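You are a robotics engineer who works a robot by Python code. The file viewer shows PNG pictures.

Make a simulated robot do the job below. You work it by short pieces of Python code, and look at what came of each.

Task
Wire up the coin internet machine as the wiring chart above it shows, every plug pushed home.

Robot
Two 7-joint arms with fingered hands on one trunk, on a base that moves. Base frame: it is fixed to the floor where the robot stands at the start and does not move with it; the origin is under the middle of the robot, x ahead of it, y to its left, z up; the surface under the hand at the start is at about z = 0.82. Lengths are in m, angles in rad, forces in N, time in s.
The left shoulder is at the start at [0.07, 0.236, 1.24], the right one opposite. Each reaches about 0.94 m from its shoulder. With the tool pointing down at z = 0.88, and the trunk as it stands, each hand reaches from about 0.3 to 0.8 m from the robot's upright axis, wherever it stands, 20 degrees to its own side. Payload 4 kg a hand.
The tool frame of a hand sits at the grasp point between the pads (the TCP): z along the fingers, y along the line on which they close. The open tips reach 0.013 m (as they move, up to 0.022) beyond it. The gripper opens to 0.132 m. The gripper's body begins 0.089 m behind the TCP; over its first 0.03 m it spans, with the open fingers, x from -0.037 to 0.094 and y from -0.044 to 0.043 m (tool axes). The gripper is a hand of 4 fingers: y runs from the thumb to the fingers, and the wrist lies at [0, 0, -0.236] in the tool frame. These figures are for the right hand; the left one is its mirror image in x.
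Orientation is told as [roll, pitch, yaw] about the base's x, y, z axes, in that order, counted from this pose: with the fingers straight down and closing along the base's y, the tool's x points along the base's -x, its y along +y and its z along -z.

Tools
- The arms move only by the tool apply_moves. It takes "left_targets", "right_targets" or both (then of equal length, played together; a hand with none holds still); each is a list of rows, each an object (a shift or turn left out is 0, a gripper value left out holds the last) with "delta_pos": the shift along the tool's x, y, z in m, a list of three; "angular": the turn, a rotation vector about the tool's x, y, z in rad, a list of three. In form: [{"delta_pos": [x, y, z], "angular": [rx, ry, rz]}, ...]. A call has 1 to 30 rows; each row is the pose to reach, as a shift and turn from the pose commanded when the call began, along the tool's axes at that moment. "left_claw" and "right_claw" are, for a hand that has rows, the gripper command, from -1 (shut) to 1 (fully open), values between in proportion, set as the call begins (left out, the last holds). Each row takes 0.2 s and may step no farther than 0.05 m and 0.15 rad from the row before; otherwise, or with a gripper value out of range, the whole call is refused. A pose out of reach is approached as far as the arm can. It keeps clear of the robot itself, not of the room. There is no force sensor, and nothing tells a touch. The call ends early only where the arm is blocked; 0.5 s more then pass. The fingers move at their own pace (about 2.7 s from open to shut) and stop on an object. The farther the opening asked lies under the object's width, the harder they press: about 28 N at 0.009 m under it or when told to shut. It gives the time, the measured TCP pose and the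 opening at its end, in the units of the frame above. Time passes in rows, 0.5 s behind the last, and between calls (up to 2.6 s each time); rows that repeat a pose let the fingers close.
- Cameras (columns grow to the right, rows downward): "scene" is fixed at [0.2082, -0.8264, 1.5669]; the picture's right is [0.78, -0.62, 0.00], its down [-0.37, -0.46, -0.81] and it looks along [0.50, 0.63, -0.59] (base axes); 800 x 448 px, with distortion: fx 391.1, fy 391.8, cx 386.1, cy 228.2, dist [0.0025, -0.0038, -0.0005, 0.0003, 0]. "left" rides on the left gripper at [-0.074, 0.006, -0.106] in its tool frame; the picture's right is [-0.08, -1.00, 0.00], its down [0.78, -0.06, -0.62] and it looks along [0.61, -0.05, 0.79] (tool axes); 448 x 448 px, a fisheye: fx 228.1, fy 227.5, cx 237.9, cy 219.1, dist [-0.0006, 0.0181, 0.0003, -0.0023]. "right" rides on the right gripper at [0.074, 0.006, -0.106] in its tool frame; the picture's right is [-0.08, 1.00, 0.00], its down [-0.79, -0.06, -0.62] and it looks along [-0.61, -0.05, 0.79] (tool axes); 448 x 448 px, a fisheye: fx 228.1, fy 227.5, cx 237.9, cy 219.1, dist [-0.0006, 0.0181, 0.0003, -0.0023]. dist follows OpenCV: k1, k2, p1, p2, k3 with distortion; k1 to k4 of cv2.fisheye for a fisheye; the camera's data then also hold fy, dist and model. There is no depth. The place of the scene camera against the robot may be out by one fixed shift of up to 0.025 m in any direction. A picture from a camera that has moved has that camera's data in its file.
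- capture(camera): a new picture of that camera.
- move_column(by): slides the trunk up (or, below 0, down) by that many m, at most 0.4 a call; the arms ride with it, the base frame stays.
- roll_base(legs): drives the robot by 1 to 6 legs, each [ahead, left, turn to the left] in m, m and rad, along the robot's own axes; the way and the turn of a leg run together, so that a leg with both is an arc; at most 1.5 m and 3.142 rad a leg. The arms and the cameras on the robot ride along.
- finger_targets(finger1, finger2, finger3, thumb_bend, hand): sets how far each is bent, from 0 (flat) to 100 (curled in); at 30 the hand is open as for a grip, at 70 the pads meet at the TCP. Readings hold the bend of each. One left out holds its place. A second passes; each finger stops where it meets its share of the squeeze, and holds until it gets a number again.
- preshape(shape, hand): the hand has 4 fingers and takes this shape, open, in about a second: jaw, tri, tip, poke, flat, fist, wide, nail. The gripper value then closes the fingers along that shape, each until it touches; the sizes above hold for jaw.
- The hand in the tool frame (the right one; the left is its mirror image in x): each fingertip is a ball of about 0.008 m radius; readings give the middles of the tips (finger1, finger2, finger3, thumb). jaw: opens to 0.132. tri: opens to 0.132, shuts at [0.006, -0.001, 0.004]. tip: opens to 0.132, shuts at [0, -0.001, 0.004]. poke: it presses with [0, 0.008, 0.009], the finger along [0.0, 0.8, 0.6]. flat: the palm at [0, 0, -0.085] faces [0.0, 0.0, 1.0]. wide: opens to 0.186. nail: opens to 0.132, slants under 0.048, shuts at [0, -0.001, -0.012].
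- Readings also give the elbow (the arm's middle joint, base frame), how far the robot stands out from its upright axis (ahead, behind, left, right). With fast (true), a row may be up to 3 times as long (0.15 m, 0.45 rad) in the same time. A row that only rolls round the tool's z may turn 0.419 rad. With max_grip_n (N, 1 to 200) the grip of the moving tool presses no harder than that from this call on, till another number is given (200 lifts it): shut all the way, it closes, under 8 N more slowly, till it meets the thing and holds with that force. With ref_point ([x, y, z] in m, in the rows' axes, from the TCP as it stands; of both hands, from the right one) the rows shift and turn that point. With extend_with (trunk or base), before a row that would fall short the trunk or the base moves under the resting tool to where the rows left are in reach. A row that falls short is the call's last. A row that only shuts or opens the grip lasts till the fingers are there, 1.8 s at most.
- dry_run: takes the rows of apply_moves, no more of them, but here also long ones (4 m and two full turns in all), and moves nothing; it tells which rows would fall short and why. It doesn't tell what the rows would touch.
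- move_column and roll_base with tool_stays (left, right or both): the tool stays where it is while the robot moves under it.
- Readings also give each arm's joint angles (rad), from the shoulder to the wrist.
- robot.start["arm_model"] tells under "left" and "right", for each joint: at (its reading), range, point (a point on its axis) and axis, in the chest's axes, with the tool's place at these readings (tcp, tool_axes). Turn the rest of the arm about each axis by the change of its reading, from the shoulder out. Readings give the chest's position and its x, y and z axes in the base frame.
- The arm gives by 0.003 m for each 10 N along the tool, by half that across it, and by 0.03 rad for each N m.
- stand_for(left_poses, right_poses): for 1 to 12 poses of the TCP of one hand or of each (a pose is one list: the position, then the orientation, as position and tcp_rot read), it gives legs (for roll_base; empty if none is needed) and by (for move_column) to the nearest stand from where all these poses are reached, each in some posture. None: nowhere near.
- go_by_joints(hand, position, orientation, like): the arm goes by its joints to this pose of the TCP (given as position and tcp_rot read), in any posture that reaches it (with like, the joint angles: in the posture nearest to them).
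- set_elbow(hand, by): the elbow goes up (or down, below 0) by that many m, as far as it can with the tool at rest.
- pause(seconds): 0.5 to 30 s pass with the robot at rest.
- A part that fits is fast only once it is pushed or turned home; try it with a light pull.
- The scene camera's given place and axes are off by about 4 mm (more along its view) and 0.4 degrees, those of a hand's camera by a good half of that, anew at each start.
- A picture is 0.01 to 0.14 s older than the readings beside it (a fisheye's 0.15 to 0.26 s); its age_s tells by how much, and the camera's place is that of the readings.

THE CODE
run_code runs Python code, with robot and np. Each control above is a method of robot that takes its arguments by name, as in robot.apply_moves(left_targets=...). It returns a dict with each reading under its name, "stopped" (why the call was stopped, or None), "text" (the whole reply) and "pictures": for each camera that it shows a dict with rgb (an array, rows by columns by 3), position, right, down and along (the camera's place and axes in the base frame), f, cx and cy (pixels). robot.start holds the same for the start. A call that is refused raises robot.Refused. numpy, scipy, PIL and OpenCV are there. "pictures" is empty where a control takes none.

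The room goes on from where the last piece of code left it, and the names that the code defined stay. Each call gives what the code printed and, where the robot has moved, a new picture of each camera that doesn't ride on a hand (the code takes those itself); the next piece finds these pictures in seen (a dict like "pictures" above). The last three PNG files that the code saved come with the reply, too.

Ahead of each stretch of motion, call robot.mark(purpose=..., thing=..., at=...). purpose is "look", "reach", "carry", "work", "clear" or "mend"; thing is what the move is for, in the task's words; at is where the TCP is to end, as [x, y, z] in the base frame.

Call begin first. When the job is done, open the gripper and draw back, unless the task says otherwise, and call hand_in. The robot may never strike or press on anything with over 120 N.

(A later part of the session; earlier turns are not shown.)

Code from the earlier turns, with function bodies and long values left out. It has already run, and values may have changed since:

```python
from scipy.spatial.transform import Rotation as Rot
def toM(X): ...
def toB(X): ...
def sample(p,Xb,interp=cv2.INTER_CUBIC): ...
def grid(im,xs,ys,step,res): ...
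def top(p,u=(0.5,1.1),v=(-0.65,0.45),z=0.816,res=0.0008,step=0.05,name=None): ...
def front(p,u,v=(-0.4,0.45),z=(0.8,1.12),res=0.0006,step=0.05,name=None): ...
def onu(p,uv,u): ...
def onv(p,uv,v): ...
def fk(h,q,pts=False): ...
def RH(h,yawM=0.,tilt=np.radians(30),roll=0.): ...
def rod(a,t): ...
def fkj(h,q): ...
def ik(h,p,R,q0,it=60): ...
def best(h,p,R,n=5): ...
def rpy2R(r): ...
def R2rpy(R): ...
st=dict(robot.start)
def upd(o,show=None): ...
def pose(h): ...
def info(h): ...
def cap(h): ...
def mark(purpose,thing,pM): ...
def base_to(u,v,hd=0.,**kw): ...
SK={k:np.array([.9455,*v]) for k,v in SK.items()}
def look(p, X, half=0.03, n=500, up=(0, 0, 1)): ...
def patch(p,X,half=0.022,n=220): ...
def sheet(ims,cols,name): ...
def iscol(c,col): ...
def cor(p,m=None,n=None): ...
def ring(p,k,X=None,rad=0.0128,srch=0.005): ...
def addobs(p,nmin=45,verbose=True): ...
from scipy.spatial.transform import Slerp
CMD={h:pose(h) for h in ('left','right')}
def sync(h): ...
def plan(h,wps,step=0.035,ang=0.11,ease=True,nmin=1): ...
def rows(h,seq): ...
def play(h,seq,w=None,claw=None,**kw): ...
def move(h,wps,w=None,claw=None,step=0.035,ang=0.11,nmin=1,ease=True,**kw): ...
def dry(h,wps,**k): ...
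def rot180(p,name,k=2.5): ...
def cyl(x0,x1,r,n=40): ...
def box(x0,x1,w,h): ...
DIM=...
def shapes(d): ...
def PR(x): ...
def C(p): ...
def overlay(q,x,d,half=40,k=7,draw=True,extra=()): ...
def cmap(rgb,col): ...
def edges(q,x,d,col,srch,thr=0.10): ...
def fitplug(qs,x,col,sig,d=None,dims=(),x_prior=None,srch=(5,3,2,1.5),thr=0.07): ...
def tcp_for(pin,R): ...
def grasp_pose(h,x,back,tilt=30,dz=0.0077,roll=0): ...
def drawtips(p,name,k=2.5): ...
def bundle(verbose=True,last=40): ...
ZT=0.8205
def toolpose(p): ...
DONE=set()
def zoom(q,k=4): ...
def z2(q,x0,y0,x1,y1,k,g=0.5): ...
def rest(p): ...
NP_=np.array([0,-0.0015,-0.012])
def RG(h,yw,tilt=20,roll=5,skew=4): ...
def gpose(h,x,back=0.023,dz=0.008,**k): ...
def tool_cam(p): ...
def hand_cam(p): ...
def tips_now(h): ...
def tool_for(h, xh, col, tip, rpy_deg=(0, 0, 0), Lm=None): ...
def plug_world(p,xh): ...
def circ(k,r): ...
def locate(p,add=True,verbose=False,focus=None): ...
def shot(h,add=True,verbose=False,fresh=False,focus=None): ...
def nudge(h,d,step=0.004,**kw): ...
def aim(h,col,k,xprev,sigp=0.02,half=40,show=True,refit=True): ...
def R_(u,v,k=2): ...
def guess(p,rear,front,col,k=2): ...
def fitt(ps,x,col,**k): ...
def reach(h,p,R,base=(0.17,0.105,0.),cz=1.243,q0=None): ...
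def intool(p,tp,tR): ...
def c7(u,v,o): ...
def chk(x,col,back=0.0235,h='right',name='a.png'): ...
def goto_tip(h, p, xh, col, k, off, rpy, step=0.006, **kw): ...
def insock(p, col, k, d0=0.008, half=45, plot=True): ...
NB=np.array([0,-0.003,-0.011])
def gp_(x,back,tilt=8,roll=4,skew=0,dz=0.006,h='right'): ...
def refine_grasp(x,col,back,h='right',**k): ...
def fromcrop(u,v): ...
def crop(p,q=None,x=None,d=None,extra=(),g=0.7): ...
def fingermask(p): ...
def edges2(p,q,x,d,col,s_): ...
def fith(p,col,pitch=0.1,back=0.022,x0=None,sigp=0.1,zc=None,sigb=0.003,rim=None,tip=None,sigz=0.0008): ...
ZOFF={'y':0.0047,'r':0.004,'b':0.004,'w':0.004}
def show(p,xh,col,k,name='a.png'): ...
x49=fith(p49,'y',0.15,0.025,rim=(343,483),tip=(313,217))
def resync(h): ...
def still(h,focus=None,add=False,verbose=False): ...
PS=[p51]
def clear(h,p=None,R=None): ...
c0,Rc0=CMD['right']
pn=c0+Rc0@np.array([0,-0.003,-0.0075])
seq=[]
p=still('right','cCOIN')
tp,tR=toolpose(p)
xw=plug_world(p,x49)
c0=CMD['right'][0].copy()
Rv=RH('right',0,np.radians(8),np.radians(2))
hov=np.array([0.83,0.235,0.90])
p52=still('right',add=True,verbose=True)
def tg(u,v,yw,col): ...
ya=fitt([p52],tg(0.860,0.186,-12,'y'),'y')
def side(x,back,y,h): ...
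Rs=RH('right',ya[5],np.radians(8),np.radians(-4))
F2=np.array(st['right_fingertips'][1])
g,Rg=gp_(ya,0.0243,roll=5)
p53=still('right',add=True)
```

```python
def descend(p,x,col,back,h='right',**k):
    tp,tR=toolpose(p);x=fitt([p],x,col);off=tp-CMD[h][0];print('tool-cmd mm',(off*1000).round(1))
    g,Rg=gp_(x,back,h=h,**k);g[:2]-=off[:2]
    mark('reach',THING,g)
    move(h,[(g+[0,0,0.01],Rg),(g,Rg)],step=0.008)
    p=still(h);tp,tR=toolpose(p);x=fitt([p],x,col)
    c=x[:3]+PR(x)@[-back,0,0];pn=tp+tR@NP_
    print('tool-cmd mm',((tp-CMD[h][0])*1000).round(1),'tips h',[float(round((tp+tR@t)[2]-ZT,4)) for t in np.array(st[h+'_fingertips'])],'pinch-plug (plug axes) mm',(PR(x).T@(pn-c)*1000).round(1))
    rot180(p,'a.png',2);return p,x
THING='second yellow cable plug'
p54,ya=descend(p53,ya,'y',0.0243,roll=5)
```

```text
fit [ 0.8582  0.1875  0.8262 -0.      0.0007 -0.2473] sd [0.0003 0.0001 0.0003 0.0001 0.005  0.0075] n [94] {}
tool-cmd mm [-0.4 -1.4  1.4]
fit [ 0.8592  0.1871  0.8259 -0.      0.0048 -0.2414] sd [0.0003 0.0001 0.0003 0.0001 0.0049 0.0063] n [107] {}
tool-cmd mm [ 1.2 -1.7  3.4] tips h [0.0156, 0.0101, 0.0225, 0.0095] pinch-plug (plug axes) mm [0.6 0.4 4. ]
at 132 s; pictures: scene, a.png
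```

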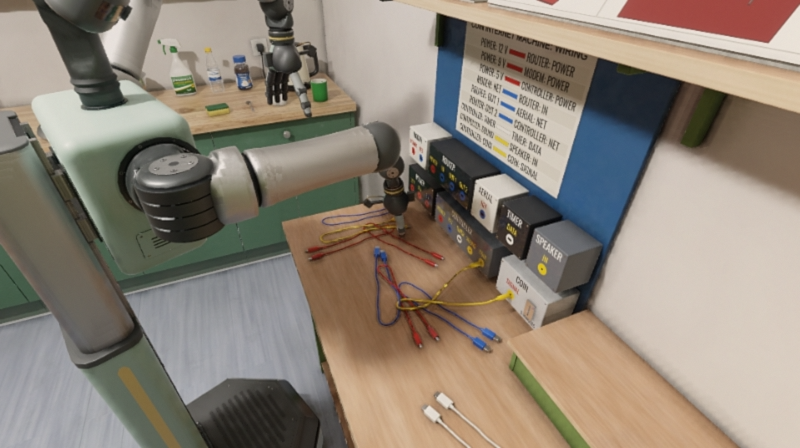

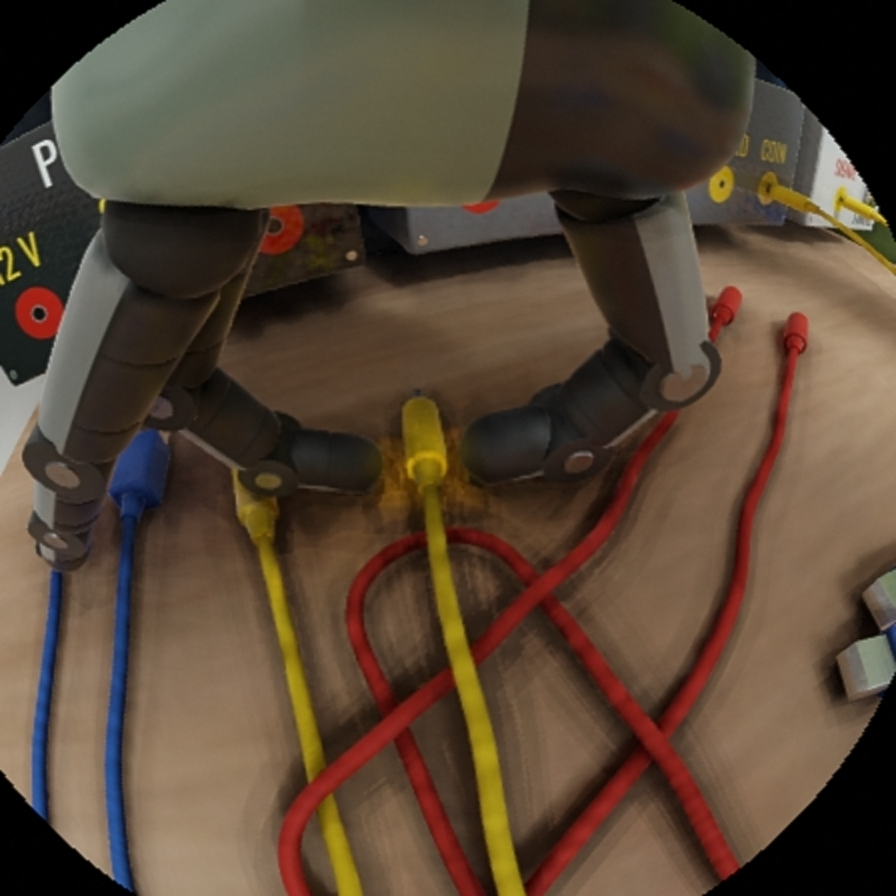

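```python
def slerp(A,B,t): return Slerp([0,1],Rot.from_matrix([A,B]))(t).as_matrix()
XV={'y':np.array([0.0235,-0.003,0.0045,0,0.13,0])}
def pick_carry(col,k,via,rpy=(0,0,1.5),out=0.012,h='right',grip=16,wq=0.002,step=0.03):
    play(h,[CMD[h]],w=wq,max_grip_n=5);print('shut',st[h+'_grip_width'])
    pt,Rt=tool_for(h,XV[col],col,SK[k]-[out,0,0],rpy)
    mark('carry',THING,pt)
    g,Rg=CMD[h];g=g.copy()
    move(h,[(g+[0,0,0.016],None)],step=0.008,ease=False);print('lifted',st[h+'_grip_width'])
    n=len(via);wp=[(np.array(v[:3],float),slerp(Rg,Rt,v[3] if len(v)>3 else (i+1)/(n+0.5))) for i,v in enumerate(via)]+[(pt,Rt)]
    move(h,wp,step=step,w=wq,max_grip_n=grip);info(h)
    p=still(h,k,add=True,verbose=True);rot180(p,'b.png',2);return p
p55=pick_carry('y','cSND',[(0.83,0.17,0.875),(0.83,0.04,0.90),(0.87,-0.03,0.885,1)],rpy=(-8,0,1.5))
x55=fith(p55,'y',0.13,0.0235);e=show(p55,x55,'y','cSND')
```

```text
shut 0.0077
lifted 0.0062
right t 137.3 M [ 0.8941 -0.0396  0.8637] rpy [-0.143  -0.124   0.0452] w 0.0044 bend [26.0, 74.0, 24.0, 90.0] q [ 1.74  0.56 -2.17  1.28 -1.18  0.1   1.05] elb [ 0.6669 -0.1877  1.2806]
rings [('cPOW', 54, 0.012), ('cSND', 69, 0.0122)] n [ 0.001  -0.0003 -0.     -0.0015 -0.0002 -0.0003]
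in hand [ 0.0225 -0.0029  0.0046] deg [ 0.   7.1 -2.5] sd deg [0. 2. 1.] back 0.0227 z at pinch 0.0074 (0.0072) n 46
tip-socket mm [-10.9  -2.   -0.9] plug deg [-7.7 -0.6 -1. ] tool-cmd mm [ 2.1 -1.5 -1. ]
at 138 s; pictures: scene, b.png, a.png
```

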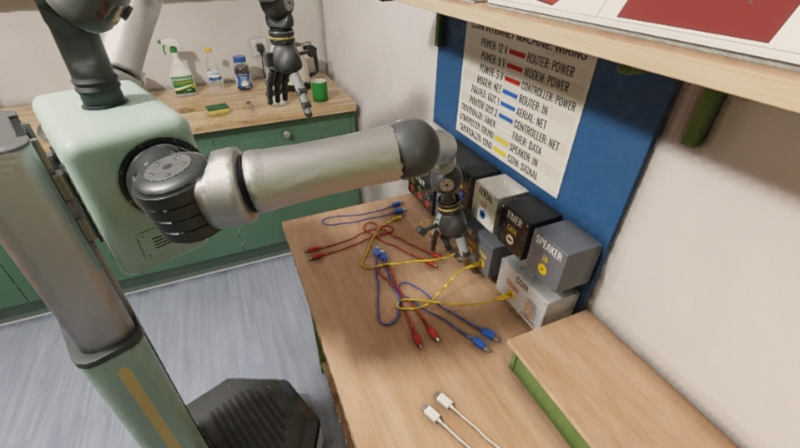

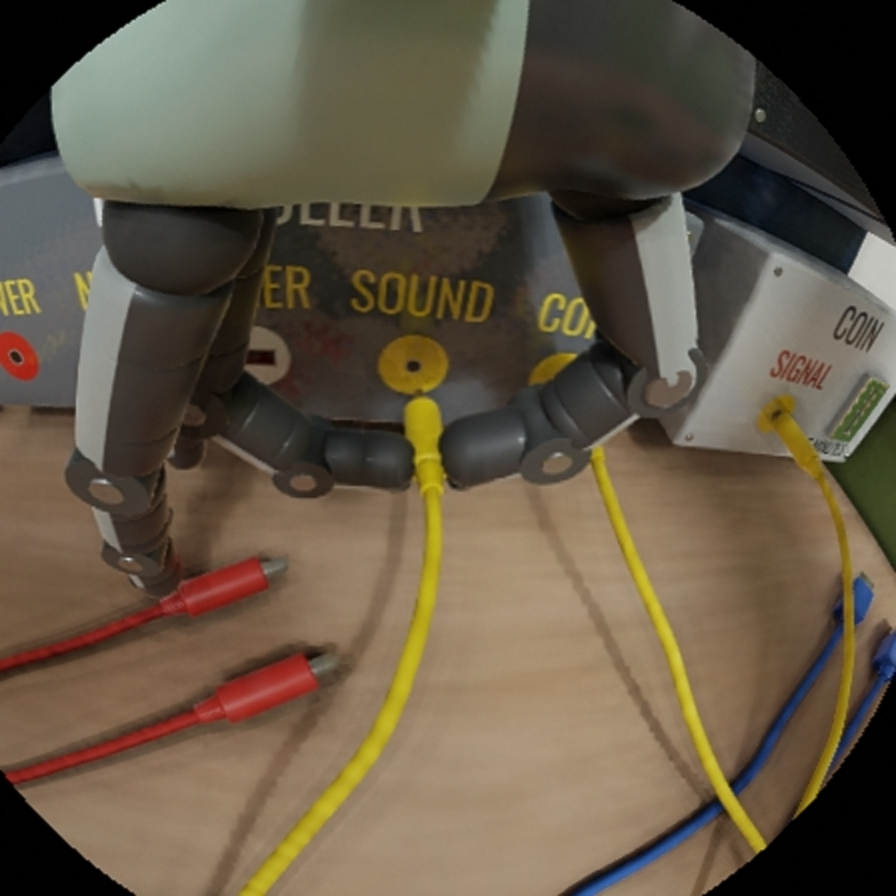

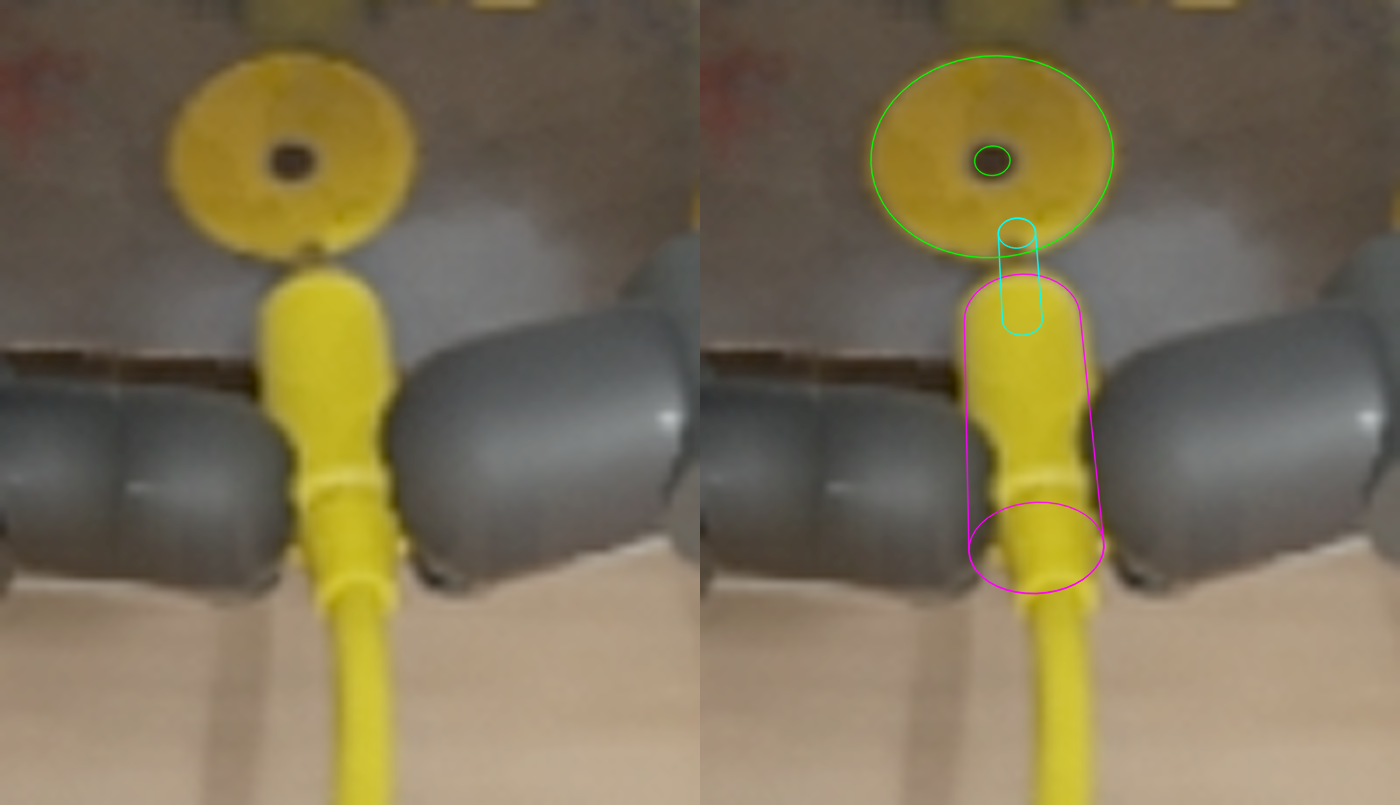

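```python
x55=fith(p55,'y',0.2,0.024,rim=(343,473),tip=(311,244));e=show(p55,x55,'y','cSND','b.png')
mark('work',THING,SK['cSND']-[0.03,0,0.007])
o=goto_tip('right',p55,x55,'y','cSND',[-0.003,0,0],(-8,0,1.5))
p56=still('right','cSND',verbose=True);e=show(p56,x55,'y','cSND');print(clear('right',*toolpose(p56)))
```

```text
in hand [ 0.0237 -0.0029  0.003 ] deg [-0.  12.5 -0.9] sd deg [0.  0.5 0.5] back 0.0240 z at pinch 0.0082 (0.0072) n 41
tip-socket mm [-9.5 -2.  -3.6] plug deg [-8.   5.1 -0.2] tool-cmd mm [ 2.1 -1.5 -1. ]
rings [('cPOW', 71, 0.012), ('cSND', 60, 0.0121)] n [ 0.0006  0.0002 -0.      0.0005 -0.0004 -0.0002]
tip-socket mm [-3.5  1.6  0.3] plug deg [-7.8 -0.2  1.8] tool-cmd mm [ 1.6 -0.1 -0.7]
[56.6 34.6 11.7 33.3]
at 140 s; pictures: scene, b.png, a.png
```

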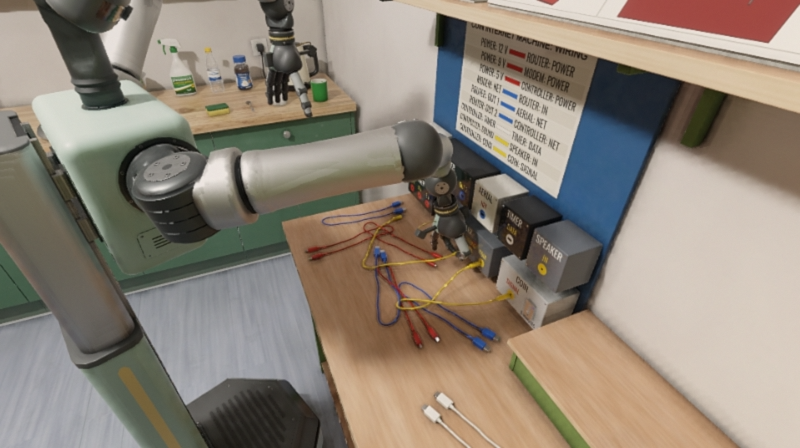

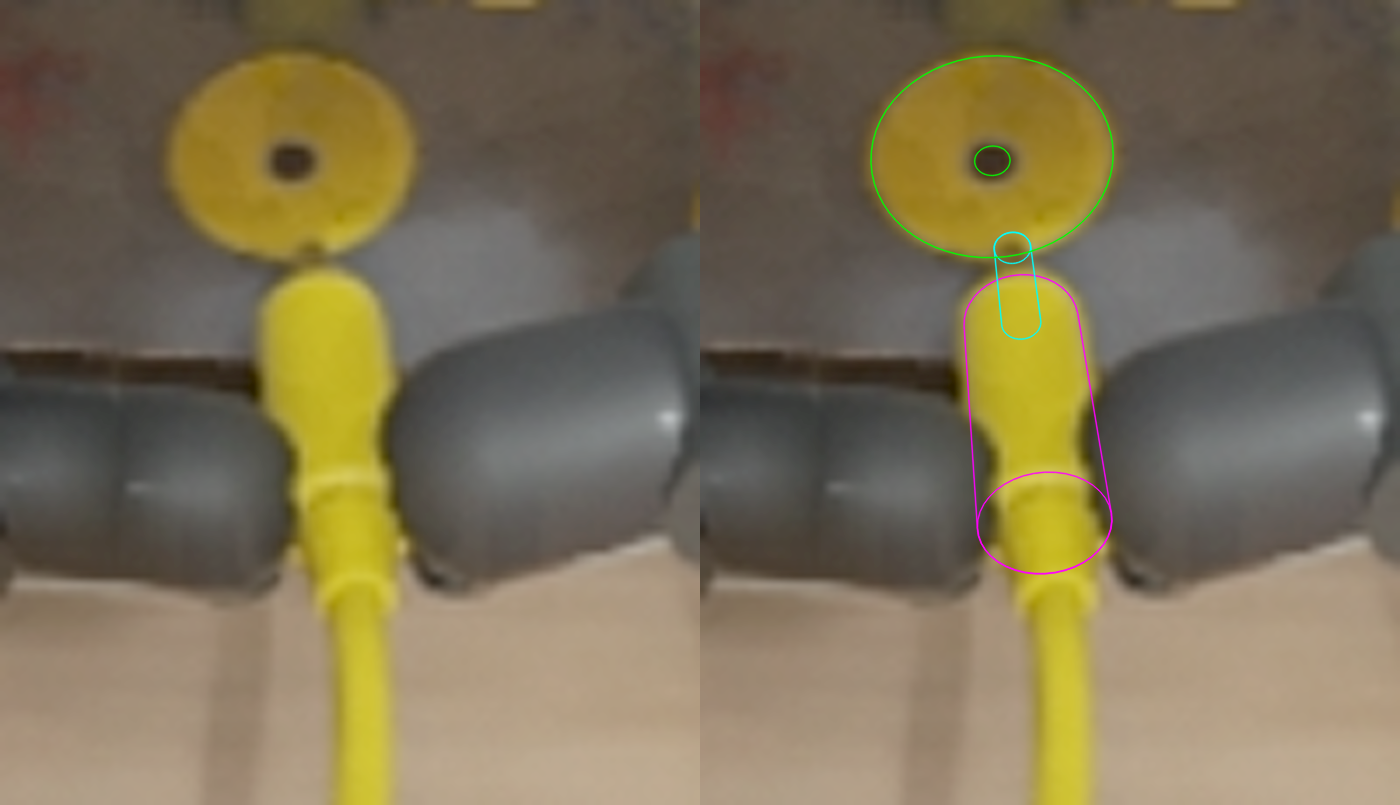

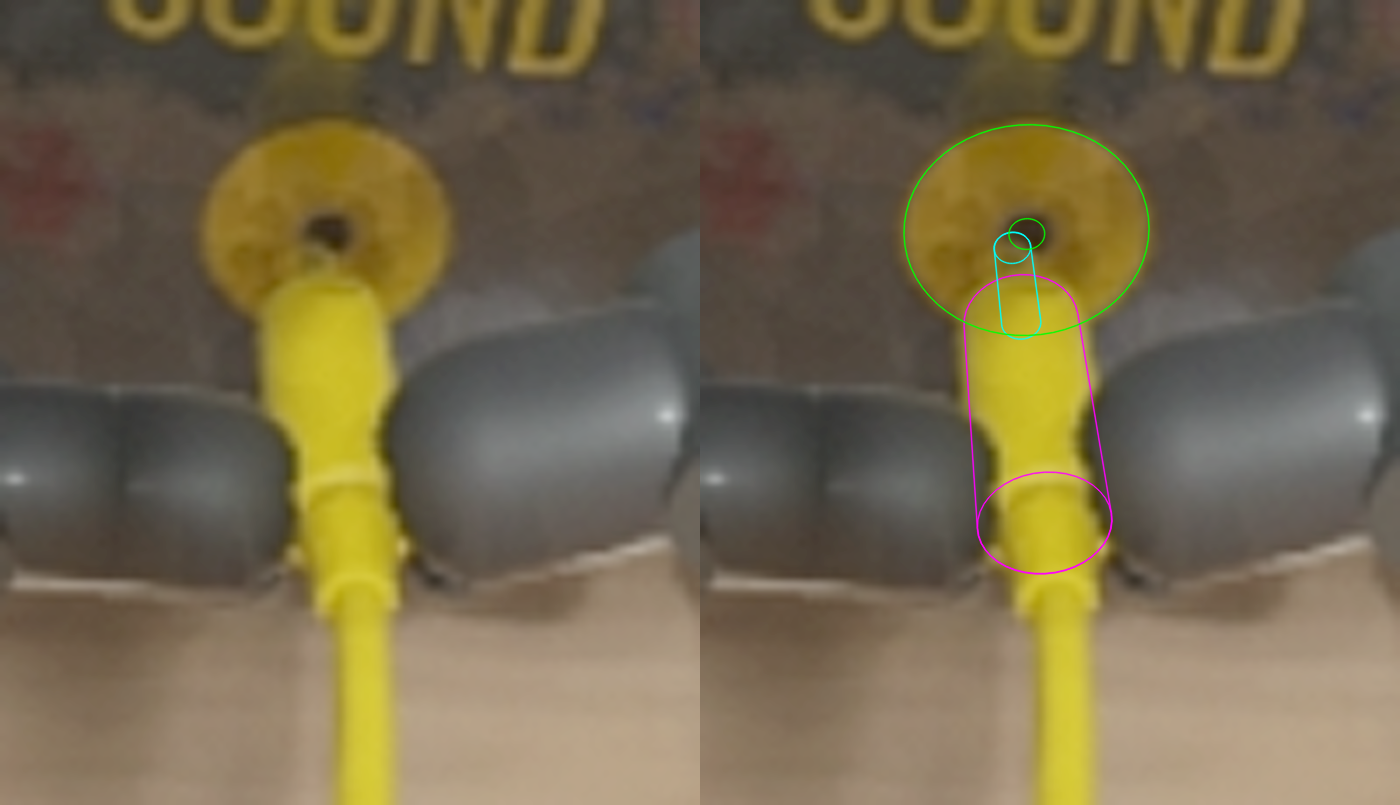

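```python
o=move('right',[(CMD['right'][0]+[0.001,-0.0014,-0.0002],None),(CMD['right'][0]+[0.004,-0.0014,-0.0002],None)],step=0.002)
p57=still('right','cSND',verbose=True);e=show(p57,x55,'y','cSND');print(clear('right',*toolpose(p57)))
```

```text
rings [('cPOW', 64, 0.012), ('cSND', 60, 0.0121)] n [ 0.0005 -0.0004  0.0002 -0.0005 -0.0005 -0.0009]
tip-socket mm [0.2 0.3 0.8] plug deg [-7.8 -0.1  1.7] tool-cmd mm [ 1.3  0.  -0. ]
[52.8 30.9  7.9 29.6]
at 141 s; pictures: scene, a.png
```

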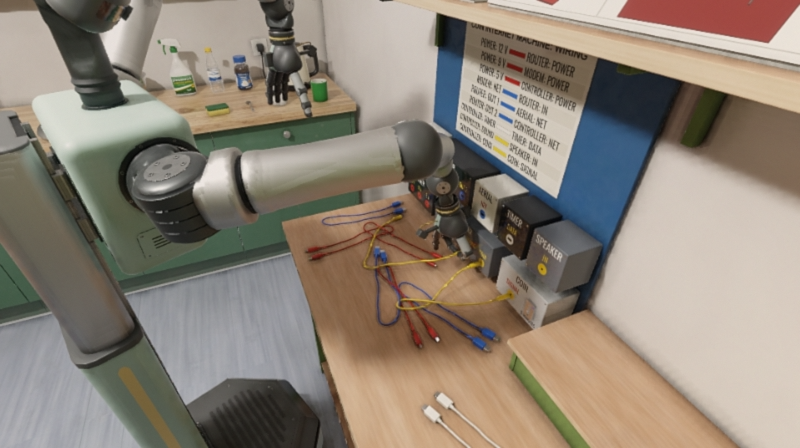

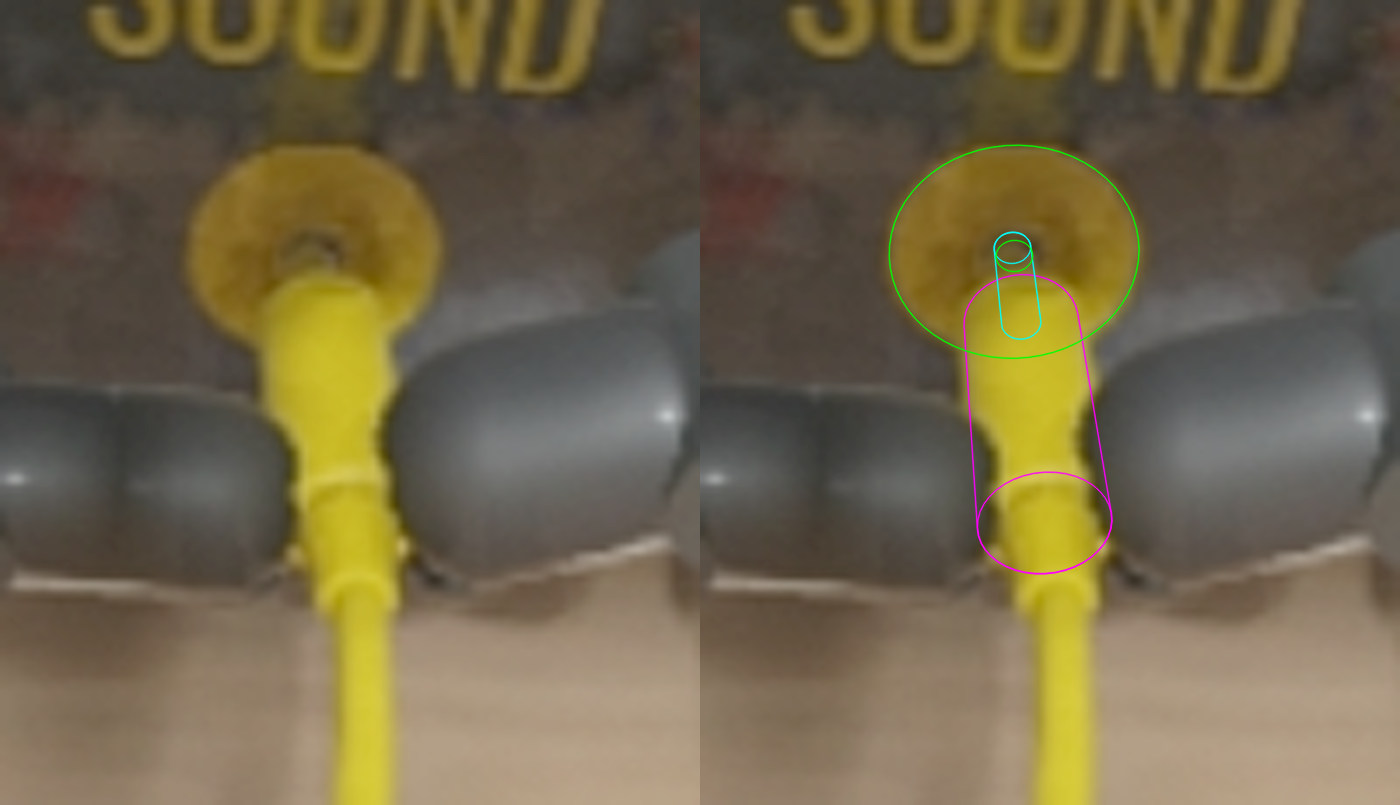

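```python
import inspect
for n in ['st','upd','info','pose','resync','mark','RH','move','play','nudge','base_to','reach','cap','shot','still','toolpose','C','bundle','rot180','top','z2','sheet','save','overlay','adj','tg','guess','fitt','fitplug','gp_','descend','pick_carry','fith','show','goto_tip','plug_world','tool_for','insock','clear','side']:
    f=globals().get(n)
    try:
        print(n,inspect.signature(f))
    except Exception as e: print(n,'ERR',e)
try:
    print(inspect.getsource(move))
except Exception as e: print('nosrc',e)
print(CMD, DONE, THING, XV, ZOFF, NP_, NB, x55)
print(DIM)
info('right')
```

```text
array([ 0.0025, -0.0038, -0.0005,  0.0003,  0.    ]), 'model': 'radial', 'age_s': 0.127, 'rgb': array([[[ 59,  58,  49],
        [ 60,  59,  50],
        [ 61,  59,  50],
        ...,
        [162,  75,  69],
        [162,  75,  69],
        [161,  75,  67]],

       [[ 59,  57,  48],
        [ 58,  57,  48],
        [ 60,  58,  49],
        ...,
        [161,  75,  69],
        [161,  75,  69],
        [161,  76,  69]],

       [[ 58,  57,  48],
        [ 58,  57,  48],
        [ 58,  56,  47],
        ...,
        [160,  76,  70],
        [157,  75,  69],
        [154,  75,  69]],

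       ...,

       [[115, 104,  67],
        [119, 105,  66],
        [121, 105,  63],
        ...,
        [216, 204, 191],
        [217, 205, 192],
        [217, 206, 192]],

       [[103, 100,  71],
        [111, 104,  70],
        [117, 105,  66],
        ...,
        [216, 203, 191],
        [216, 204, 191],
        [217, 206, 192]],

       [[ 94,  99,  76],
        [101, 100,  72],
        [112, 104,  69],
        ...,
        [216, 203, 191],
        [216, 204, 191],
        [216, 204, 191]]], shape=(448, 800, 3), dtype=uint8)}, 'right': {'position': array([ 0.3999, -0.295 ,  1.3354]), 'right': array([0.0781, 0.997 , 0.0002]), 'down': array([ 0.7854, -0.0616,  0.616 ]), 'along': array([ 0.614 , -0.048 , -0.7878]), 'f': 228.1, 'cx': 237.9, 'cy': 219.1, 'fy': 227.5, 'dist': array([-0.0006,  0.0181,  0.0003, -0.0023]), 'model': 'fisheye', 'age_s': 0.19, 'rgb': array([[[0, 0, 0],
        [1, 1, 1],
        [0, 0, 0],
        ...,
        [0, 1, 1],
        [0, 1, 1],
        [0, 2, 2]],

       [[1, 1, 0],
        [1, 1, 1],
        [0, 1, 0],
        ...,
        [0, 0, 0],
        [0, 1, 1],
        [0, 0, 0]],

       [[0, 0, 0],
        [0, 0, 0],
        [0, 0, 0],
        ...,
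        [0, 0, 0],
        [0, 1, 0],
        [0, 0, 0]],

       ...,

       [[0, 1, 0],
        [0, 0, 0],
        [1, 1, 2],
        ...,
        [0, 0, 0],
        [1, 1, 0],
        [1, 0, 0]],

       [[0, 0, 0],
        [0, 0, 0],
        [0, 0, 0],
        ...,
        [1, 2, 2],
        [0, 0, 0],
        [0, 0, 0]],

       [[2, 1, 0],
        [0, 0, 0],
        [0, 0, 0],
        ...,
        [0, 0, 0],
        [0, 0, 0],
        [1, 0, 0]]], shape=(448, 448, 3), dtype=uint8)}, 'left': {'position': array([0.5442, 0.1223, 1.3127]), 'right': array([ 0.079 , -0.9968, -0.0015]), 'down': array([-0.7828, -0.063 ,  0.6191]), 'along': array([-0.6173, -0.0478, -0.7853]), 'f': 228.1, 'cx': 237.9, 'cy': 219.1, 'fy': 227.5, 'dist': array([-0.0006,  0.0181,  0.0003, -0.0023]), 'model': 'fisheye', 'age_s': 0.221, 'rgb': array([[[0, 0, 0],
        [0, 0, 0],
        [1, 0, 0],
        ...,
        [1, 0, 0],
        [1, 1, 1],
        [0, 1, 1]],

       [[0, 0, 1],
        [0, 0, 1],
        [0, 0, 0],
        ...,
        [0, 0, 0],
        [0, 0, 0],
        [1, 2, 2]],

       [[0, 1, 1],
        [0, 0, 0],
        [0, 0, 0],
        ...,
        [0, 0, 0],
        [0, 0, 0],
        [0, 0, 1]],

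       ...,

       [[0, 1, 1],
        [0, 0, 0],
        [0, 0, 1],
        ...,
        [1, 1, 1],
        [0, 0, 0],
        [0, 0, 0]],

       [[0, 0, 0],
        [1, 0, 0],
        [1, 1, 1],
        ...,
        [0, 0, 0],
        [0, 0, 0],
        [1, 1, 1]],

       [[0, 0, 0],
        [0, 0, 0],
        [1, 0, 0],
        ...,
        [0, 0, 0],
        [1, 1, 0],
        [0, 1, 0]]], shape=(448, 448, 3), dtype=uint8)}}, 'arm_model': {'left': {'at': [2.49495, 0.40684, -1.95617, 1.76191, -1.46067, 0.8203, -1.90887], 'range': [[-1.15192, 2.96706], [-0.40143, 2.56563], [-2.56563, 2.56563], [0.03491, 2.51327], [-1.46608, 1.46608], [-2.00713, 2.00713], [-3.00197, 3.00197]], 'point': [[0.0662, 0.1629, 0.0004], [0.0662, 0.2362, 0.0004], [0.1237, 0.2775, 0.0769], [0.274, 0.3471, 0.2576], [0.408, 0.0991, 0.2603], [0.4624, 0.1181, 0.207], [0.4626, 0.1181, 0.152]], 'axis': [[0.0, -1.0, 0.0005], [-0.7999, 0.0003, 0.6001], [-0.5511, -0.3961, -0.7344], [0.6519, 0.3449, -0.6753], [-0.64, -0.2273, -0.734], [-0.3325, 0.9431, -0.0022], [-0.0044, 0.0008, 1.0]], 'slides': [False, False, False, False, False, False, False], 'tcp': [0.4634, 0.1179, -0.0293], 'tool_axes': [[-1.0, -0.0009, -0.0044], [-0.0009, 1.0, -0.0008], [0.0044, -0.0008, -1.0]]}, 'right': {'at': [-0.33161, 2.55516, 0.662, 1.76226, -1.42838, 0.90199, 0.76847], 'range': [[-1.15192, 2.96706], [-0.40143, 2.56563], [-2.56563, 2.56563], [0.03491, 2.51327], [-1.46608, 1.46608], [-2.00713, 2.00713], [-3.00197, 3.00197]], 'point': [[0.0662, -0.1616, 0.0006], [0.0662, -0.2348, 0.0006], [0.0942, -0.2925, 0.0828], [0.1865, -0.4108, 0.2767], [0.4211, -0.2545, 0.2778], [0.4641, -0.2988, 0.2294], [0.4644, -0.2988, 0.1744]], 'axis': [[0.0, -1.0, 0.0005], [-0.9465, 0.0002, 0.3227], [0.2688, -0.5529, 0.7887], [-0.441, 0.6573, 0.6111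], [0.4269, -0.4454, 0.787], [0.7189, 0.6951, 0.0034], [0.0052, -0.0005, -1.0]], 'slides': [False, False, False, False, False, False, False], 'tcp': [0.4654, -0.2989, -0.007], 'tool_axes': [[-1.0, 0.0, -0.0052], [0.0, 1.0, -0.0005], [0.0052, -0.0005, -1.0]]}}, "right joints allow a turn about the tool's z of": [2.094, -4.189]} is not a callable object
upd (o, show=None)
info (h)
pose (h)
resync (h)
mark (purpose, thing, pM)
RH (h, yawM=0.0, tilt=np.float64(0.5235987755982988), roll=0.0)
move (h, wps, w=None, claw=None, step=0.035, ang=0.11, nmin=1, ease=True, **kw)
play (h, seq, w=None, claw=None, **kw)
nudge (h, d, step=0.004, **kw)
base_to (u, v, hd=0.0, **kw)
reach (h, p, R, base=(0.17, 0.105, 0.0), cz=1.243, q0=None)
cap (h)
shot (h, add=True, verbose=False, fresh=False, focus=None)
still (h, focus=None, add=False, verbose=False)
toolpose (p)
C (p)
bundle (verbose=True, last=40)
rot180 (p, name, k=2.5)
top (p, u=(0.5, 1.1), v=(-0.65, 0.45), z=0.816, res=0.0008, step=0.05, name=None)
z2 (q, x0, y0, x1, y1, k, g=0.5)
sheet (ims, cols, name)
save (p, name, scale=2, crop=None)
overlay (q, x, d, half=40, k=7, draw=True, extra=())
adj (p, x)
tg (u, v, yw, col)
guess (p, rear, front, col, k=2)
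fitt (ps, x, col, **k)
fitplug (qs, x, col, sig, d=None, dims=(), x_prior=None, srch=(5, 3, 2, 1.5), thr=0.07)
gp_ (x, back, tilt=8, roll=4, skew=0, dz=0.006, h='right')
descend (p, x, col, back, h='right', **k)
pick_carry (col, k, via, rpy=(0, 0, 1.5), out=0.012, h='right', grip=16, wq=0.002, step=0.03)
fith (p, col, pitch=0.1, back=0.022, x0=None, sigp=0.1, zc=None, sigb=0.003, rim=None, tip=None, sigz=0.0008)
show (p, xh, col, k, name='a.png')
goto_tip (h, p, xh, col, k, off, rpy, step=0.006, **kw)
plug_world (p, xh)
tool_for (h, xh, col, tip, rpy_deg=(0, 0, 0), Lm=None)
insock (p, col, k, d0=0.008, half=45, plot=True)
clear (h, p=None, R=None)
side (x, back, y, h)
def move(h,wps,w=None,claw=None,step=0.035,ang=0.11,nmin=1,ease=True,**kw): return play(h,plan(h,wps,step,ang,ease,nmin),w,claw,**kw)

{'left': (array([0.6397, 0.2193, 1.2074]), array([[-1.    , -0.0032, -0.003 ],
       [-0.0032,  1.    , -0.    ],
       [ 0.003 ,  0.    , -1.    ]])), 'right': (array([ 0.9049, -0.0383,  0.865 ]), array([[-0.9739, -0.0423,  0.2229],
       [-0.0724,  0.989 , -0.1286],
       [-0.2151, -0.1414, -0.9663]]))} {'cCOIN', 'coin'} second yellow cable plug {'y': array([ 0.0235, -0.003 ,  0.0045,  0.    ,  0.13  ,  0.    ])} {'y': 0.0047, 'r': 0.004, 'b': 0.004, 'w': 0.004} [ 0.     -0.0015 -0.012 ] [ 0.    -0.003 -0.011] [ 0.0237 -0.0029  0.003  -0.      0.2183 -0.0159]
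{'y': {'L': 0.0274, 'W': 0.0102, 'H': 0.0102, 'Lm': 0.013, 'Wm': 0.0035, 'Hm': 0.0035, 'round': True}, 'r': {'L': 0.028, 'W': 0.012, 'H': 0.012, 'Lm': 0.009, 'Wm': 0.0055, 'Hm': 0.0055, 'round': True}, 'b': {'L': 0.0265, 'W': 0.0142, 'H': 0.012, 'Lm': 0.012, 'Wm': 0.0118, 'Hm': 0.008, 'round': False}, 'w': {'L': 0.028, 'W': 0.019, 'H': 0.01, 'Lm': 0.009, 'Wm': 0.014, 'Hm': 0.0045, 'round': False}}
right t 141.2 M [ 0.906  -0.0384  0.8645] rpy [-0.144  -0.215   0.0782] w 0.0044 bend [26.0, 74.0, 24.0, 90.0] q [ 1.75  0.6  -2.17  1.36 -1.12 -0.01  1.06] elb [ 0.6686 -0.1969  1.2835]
at 141 s; pictures: none, as the robot has not moved
```

```python
h='right'
c0,R0=CMD[h]; c0=c0.copy()
mark('work',THING,c0+[0.011,0,-0.0006])
seq=[(c0+[0.002,-0.0002,-0.0006],R0),(c0+[0.004,-0.0002,-0.0006],R0),(c0+[0.006,-0.0002,-0.0006],R0),(c0+[0.008,-0.0002,-0.0006],R0)]
play(h,seq,w=0.0,max_grip_n=28)
p58=still(h,'cSND');x58=fith(p58,'y',pitch=x55[4],back=0.024,x0=x55);show(p58,x58,'y','cSND');print(clear(h,*toolpose(p58)));info(h)
```

```text
in hand [ 0.0252 -0.0037  0.0013] deg [-0.  12.5 -2.8] sd deg [0.  3.3 1.8] back 0.0259 z at pinch 0.0069 (0.0069) n 31
tip-socket mm [ 7.3 -0.7  0.3] plug deg [-11.4  -6.6   1.8] tool-cmd mm [-0.5 -1.1 -2.9]
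[46.8 25.   3.4 24.7]
right t 142.9 M [ 0.9126 -0.0369  0.8628] rpy [-0.178  -0.6465  0.1882] w 0.0038 bend [27.0, 75.0, 26.0, 90.0] q [ 1.74  0.59 -2.18  1.32 -1.12  0.    1.04] elb [ 0.6705 -0.1964  1.2839]
at 143 s; pictures: scene, a.png
```

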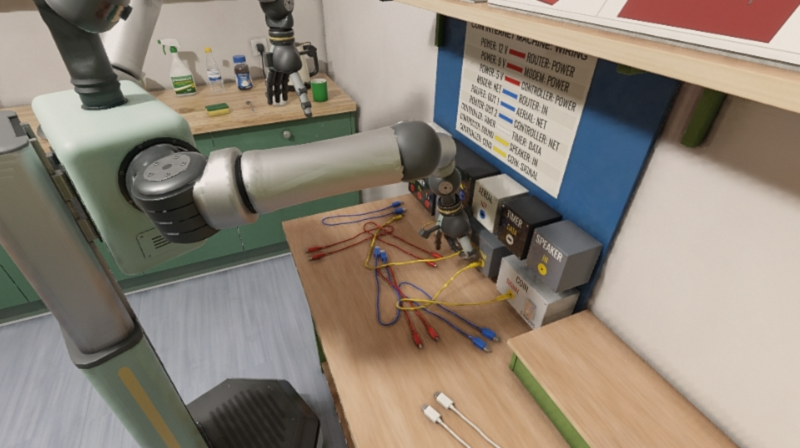

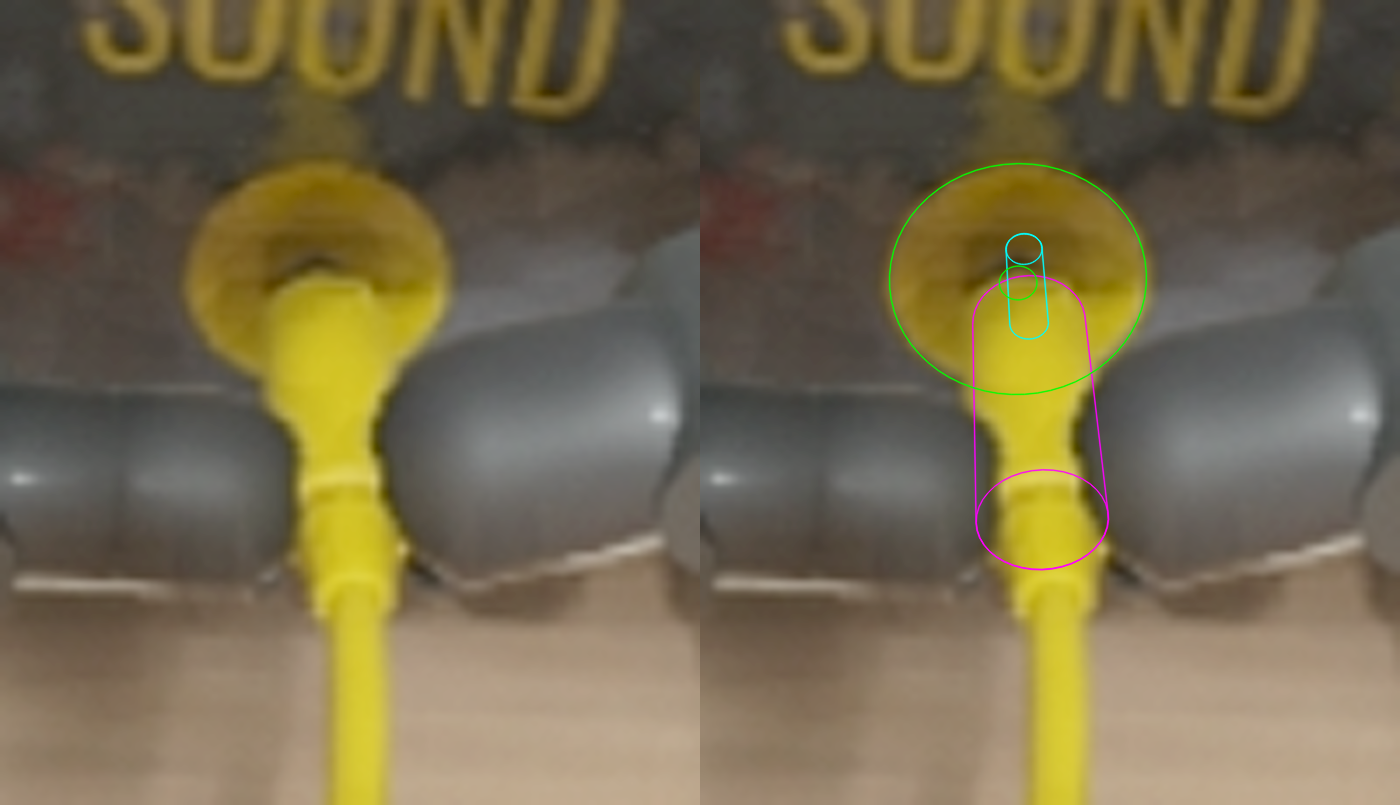

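```python
R0=np.diag([-1.,1.,-1.])
HELP={n:globals()[n] for n in ['R0','RM','yaw','ZT','SK','DIM','CR','CT','FL','MNT','NP_','NB','CX0','CY0','CK','SCX']}
info(h)
p58=shot(h,add=False,focus='cSND');x58=fith(p58,'y',pitch=x55[4],back=0.024,x0=x55);show(p58,x58,'y','cSND','b.png');print(clear(h,*toolpose(p58)))
xs=insock(p58,'y','cSND',d0=0.006)
```

```text
right t 142.9 M [ 0.9126 -0.0369  0.8628] rpy [-0.144  -0.215   0.0782] w 0.0038 bend [27.0, 75.0, 26.0, 90.0] q [ 1.74  0.59 -2.18  1.32 -1.12  0.    1.04] elb [ 0.6705 -0.1964  1.2839]
in hand [ 0.024  -0.0037  0.0026] deg [-0.  10.1 -1.7] sd deg [0.  1.8 1.7] back 0.0244 z at pinch 0.0069 (0.0069) n 33
tip-socket mm [ 7.  -0.6  0.1] plug deg [-7.7 -2.6  1.2] tool-cmd mm [-0.4  0.3 -0.5]
[47.  23.6  2.1 23.3]
cSND gap mm 6.4 (sd 0.7) pitch -1.9 (sd 1.4) yaw 5.3 n 68
at 143 s; pictures: b.png, a.png
```

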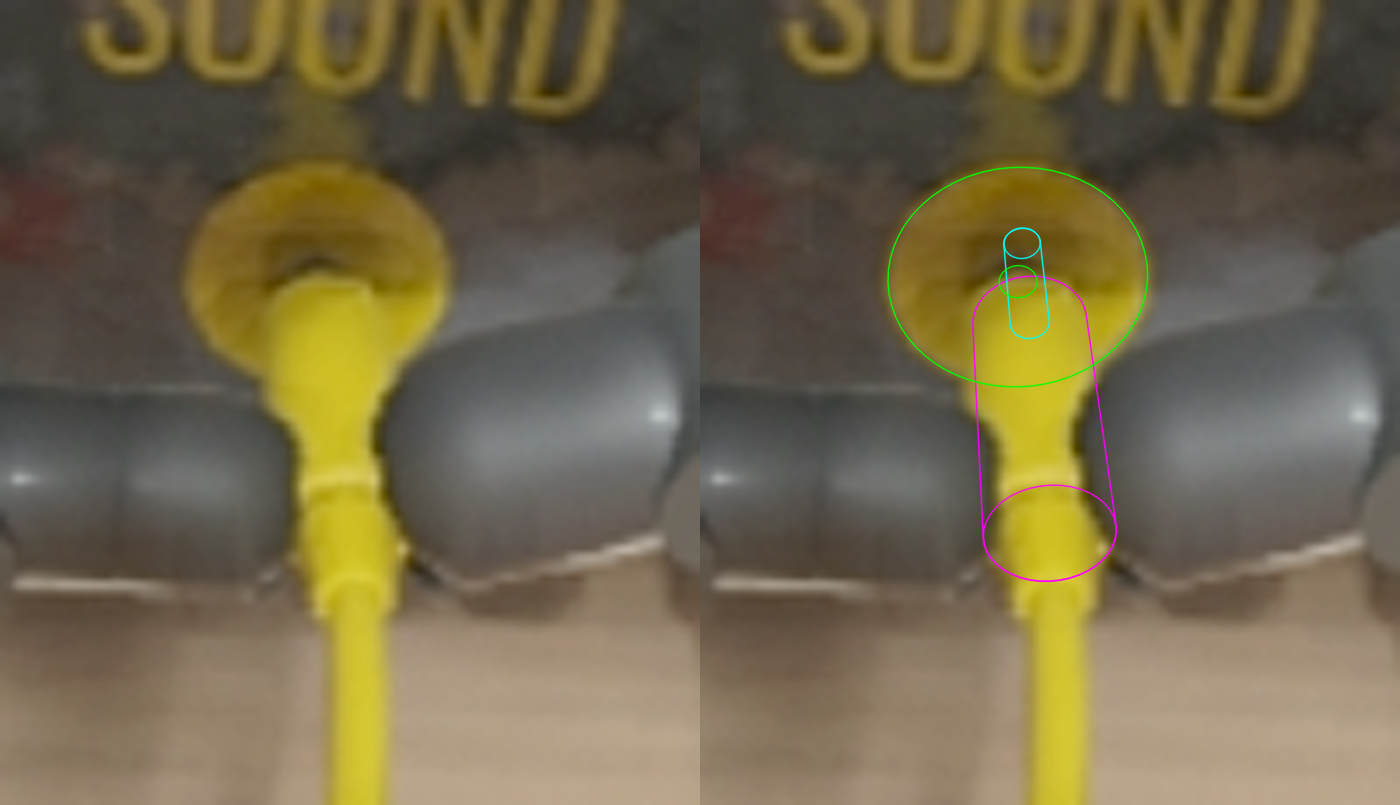

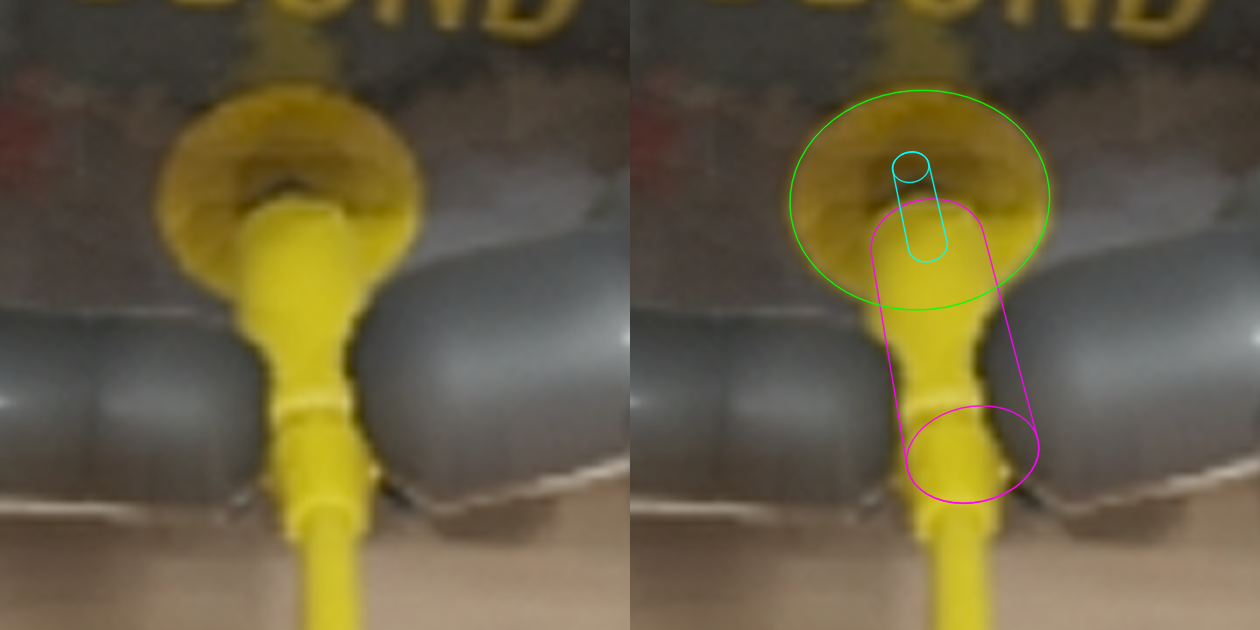

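```python
cA,RA=CMD[h]; cA=cA.copy()
def about(c,R,pt,dR):  # turn tool pose about a point
    return pt+dR@(c-pt),dR@R
pin=cA+RA@NP_
c1,R1=about(cA,RA,pin,Rot.from_euler('z',np.radians(1.0)).as_matrix())
seq=[(c1+[0.002,0.0003,0],R1),(c1+[0.0035,0.0003,-0.0003],R1)]
play(h,seq)
p59=still(h,'cSND');x59=fith(p59,'y',pitch=x58[4],back=0.024,x0=x58);show(p59,x59,'y','cSND','b.png');print(clear(h,*toolpose(p59)));info(h)
xs=insock(p59,'y','cSND',d0=0.006,plot=False)
```

```text
in hand [ 0.024  -0.0039  0.0029] deg [ 0.   9.4 -2.2] sd deg [0.  1.1 0.8] back 0.0244 z at pinch 0.0069 (0.0069) n 33
tip-socket mm [ 9.4 -0.4 -0.1] plug deg [-7.5 -3.2  1.8] tool-cmd mm [-1.4 -0.1 -0.8]
[45.9 21.3  1.1 20.6]
right t 144.1 M [ 0.9133 -0.0393  0.8625] rpy [-0.143  -0.213   0.0942] w 0.0038 bend [27.0, 75.0, 26.0, 90.0] q [ 1.74  0.58 -2.18  1.31 -1.11  0.01  1.02] elb [ 0.6679 -0.1922  1.2838]
cSND gap mm 4.0 (sd 0.6) pitch -7.7 (sd 1.4) yaw 6.3 n 76
at 144 s; pictures: scene, b.png
```

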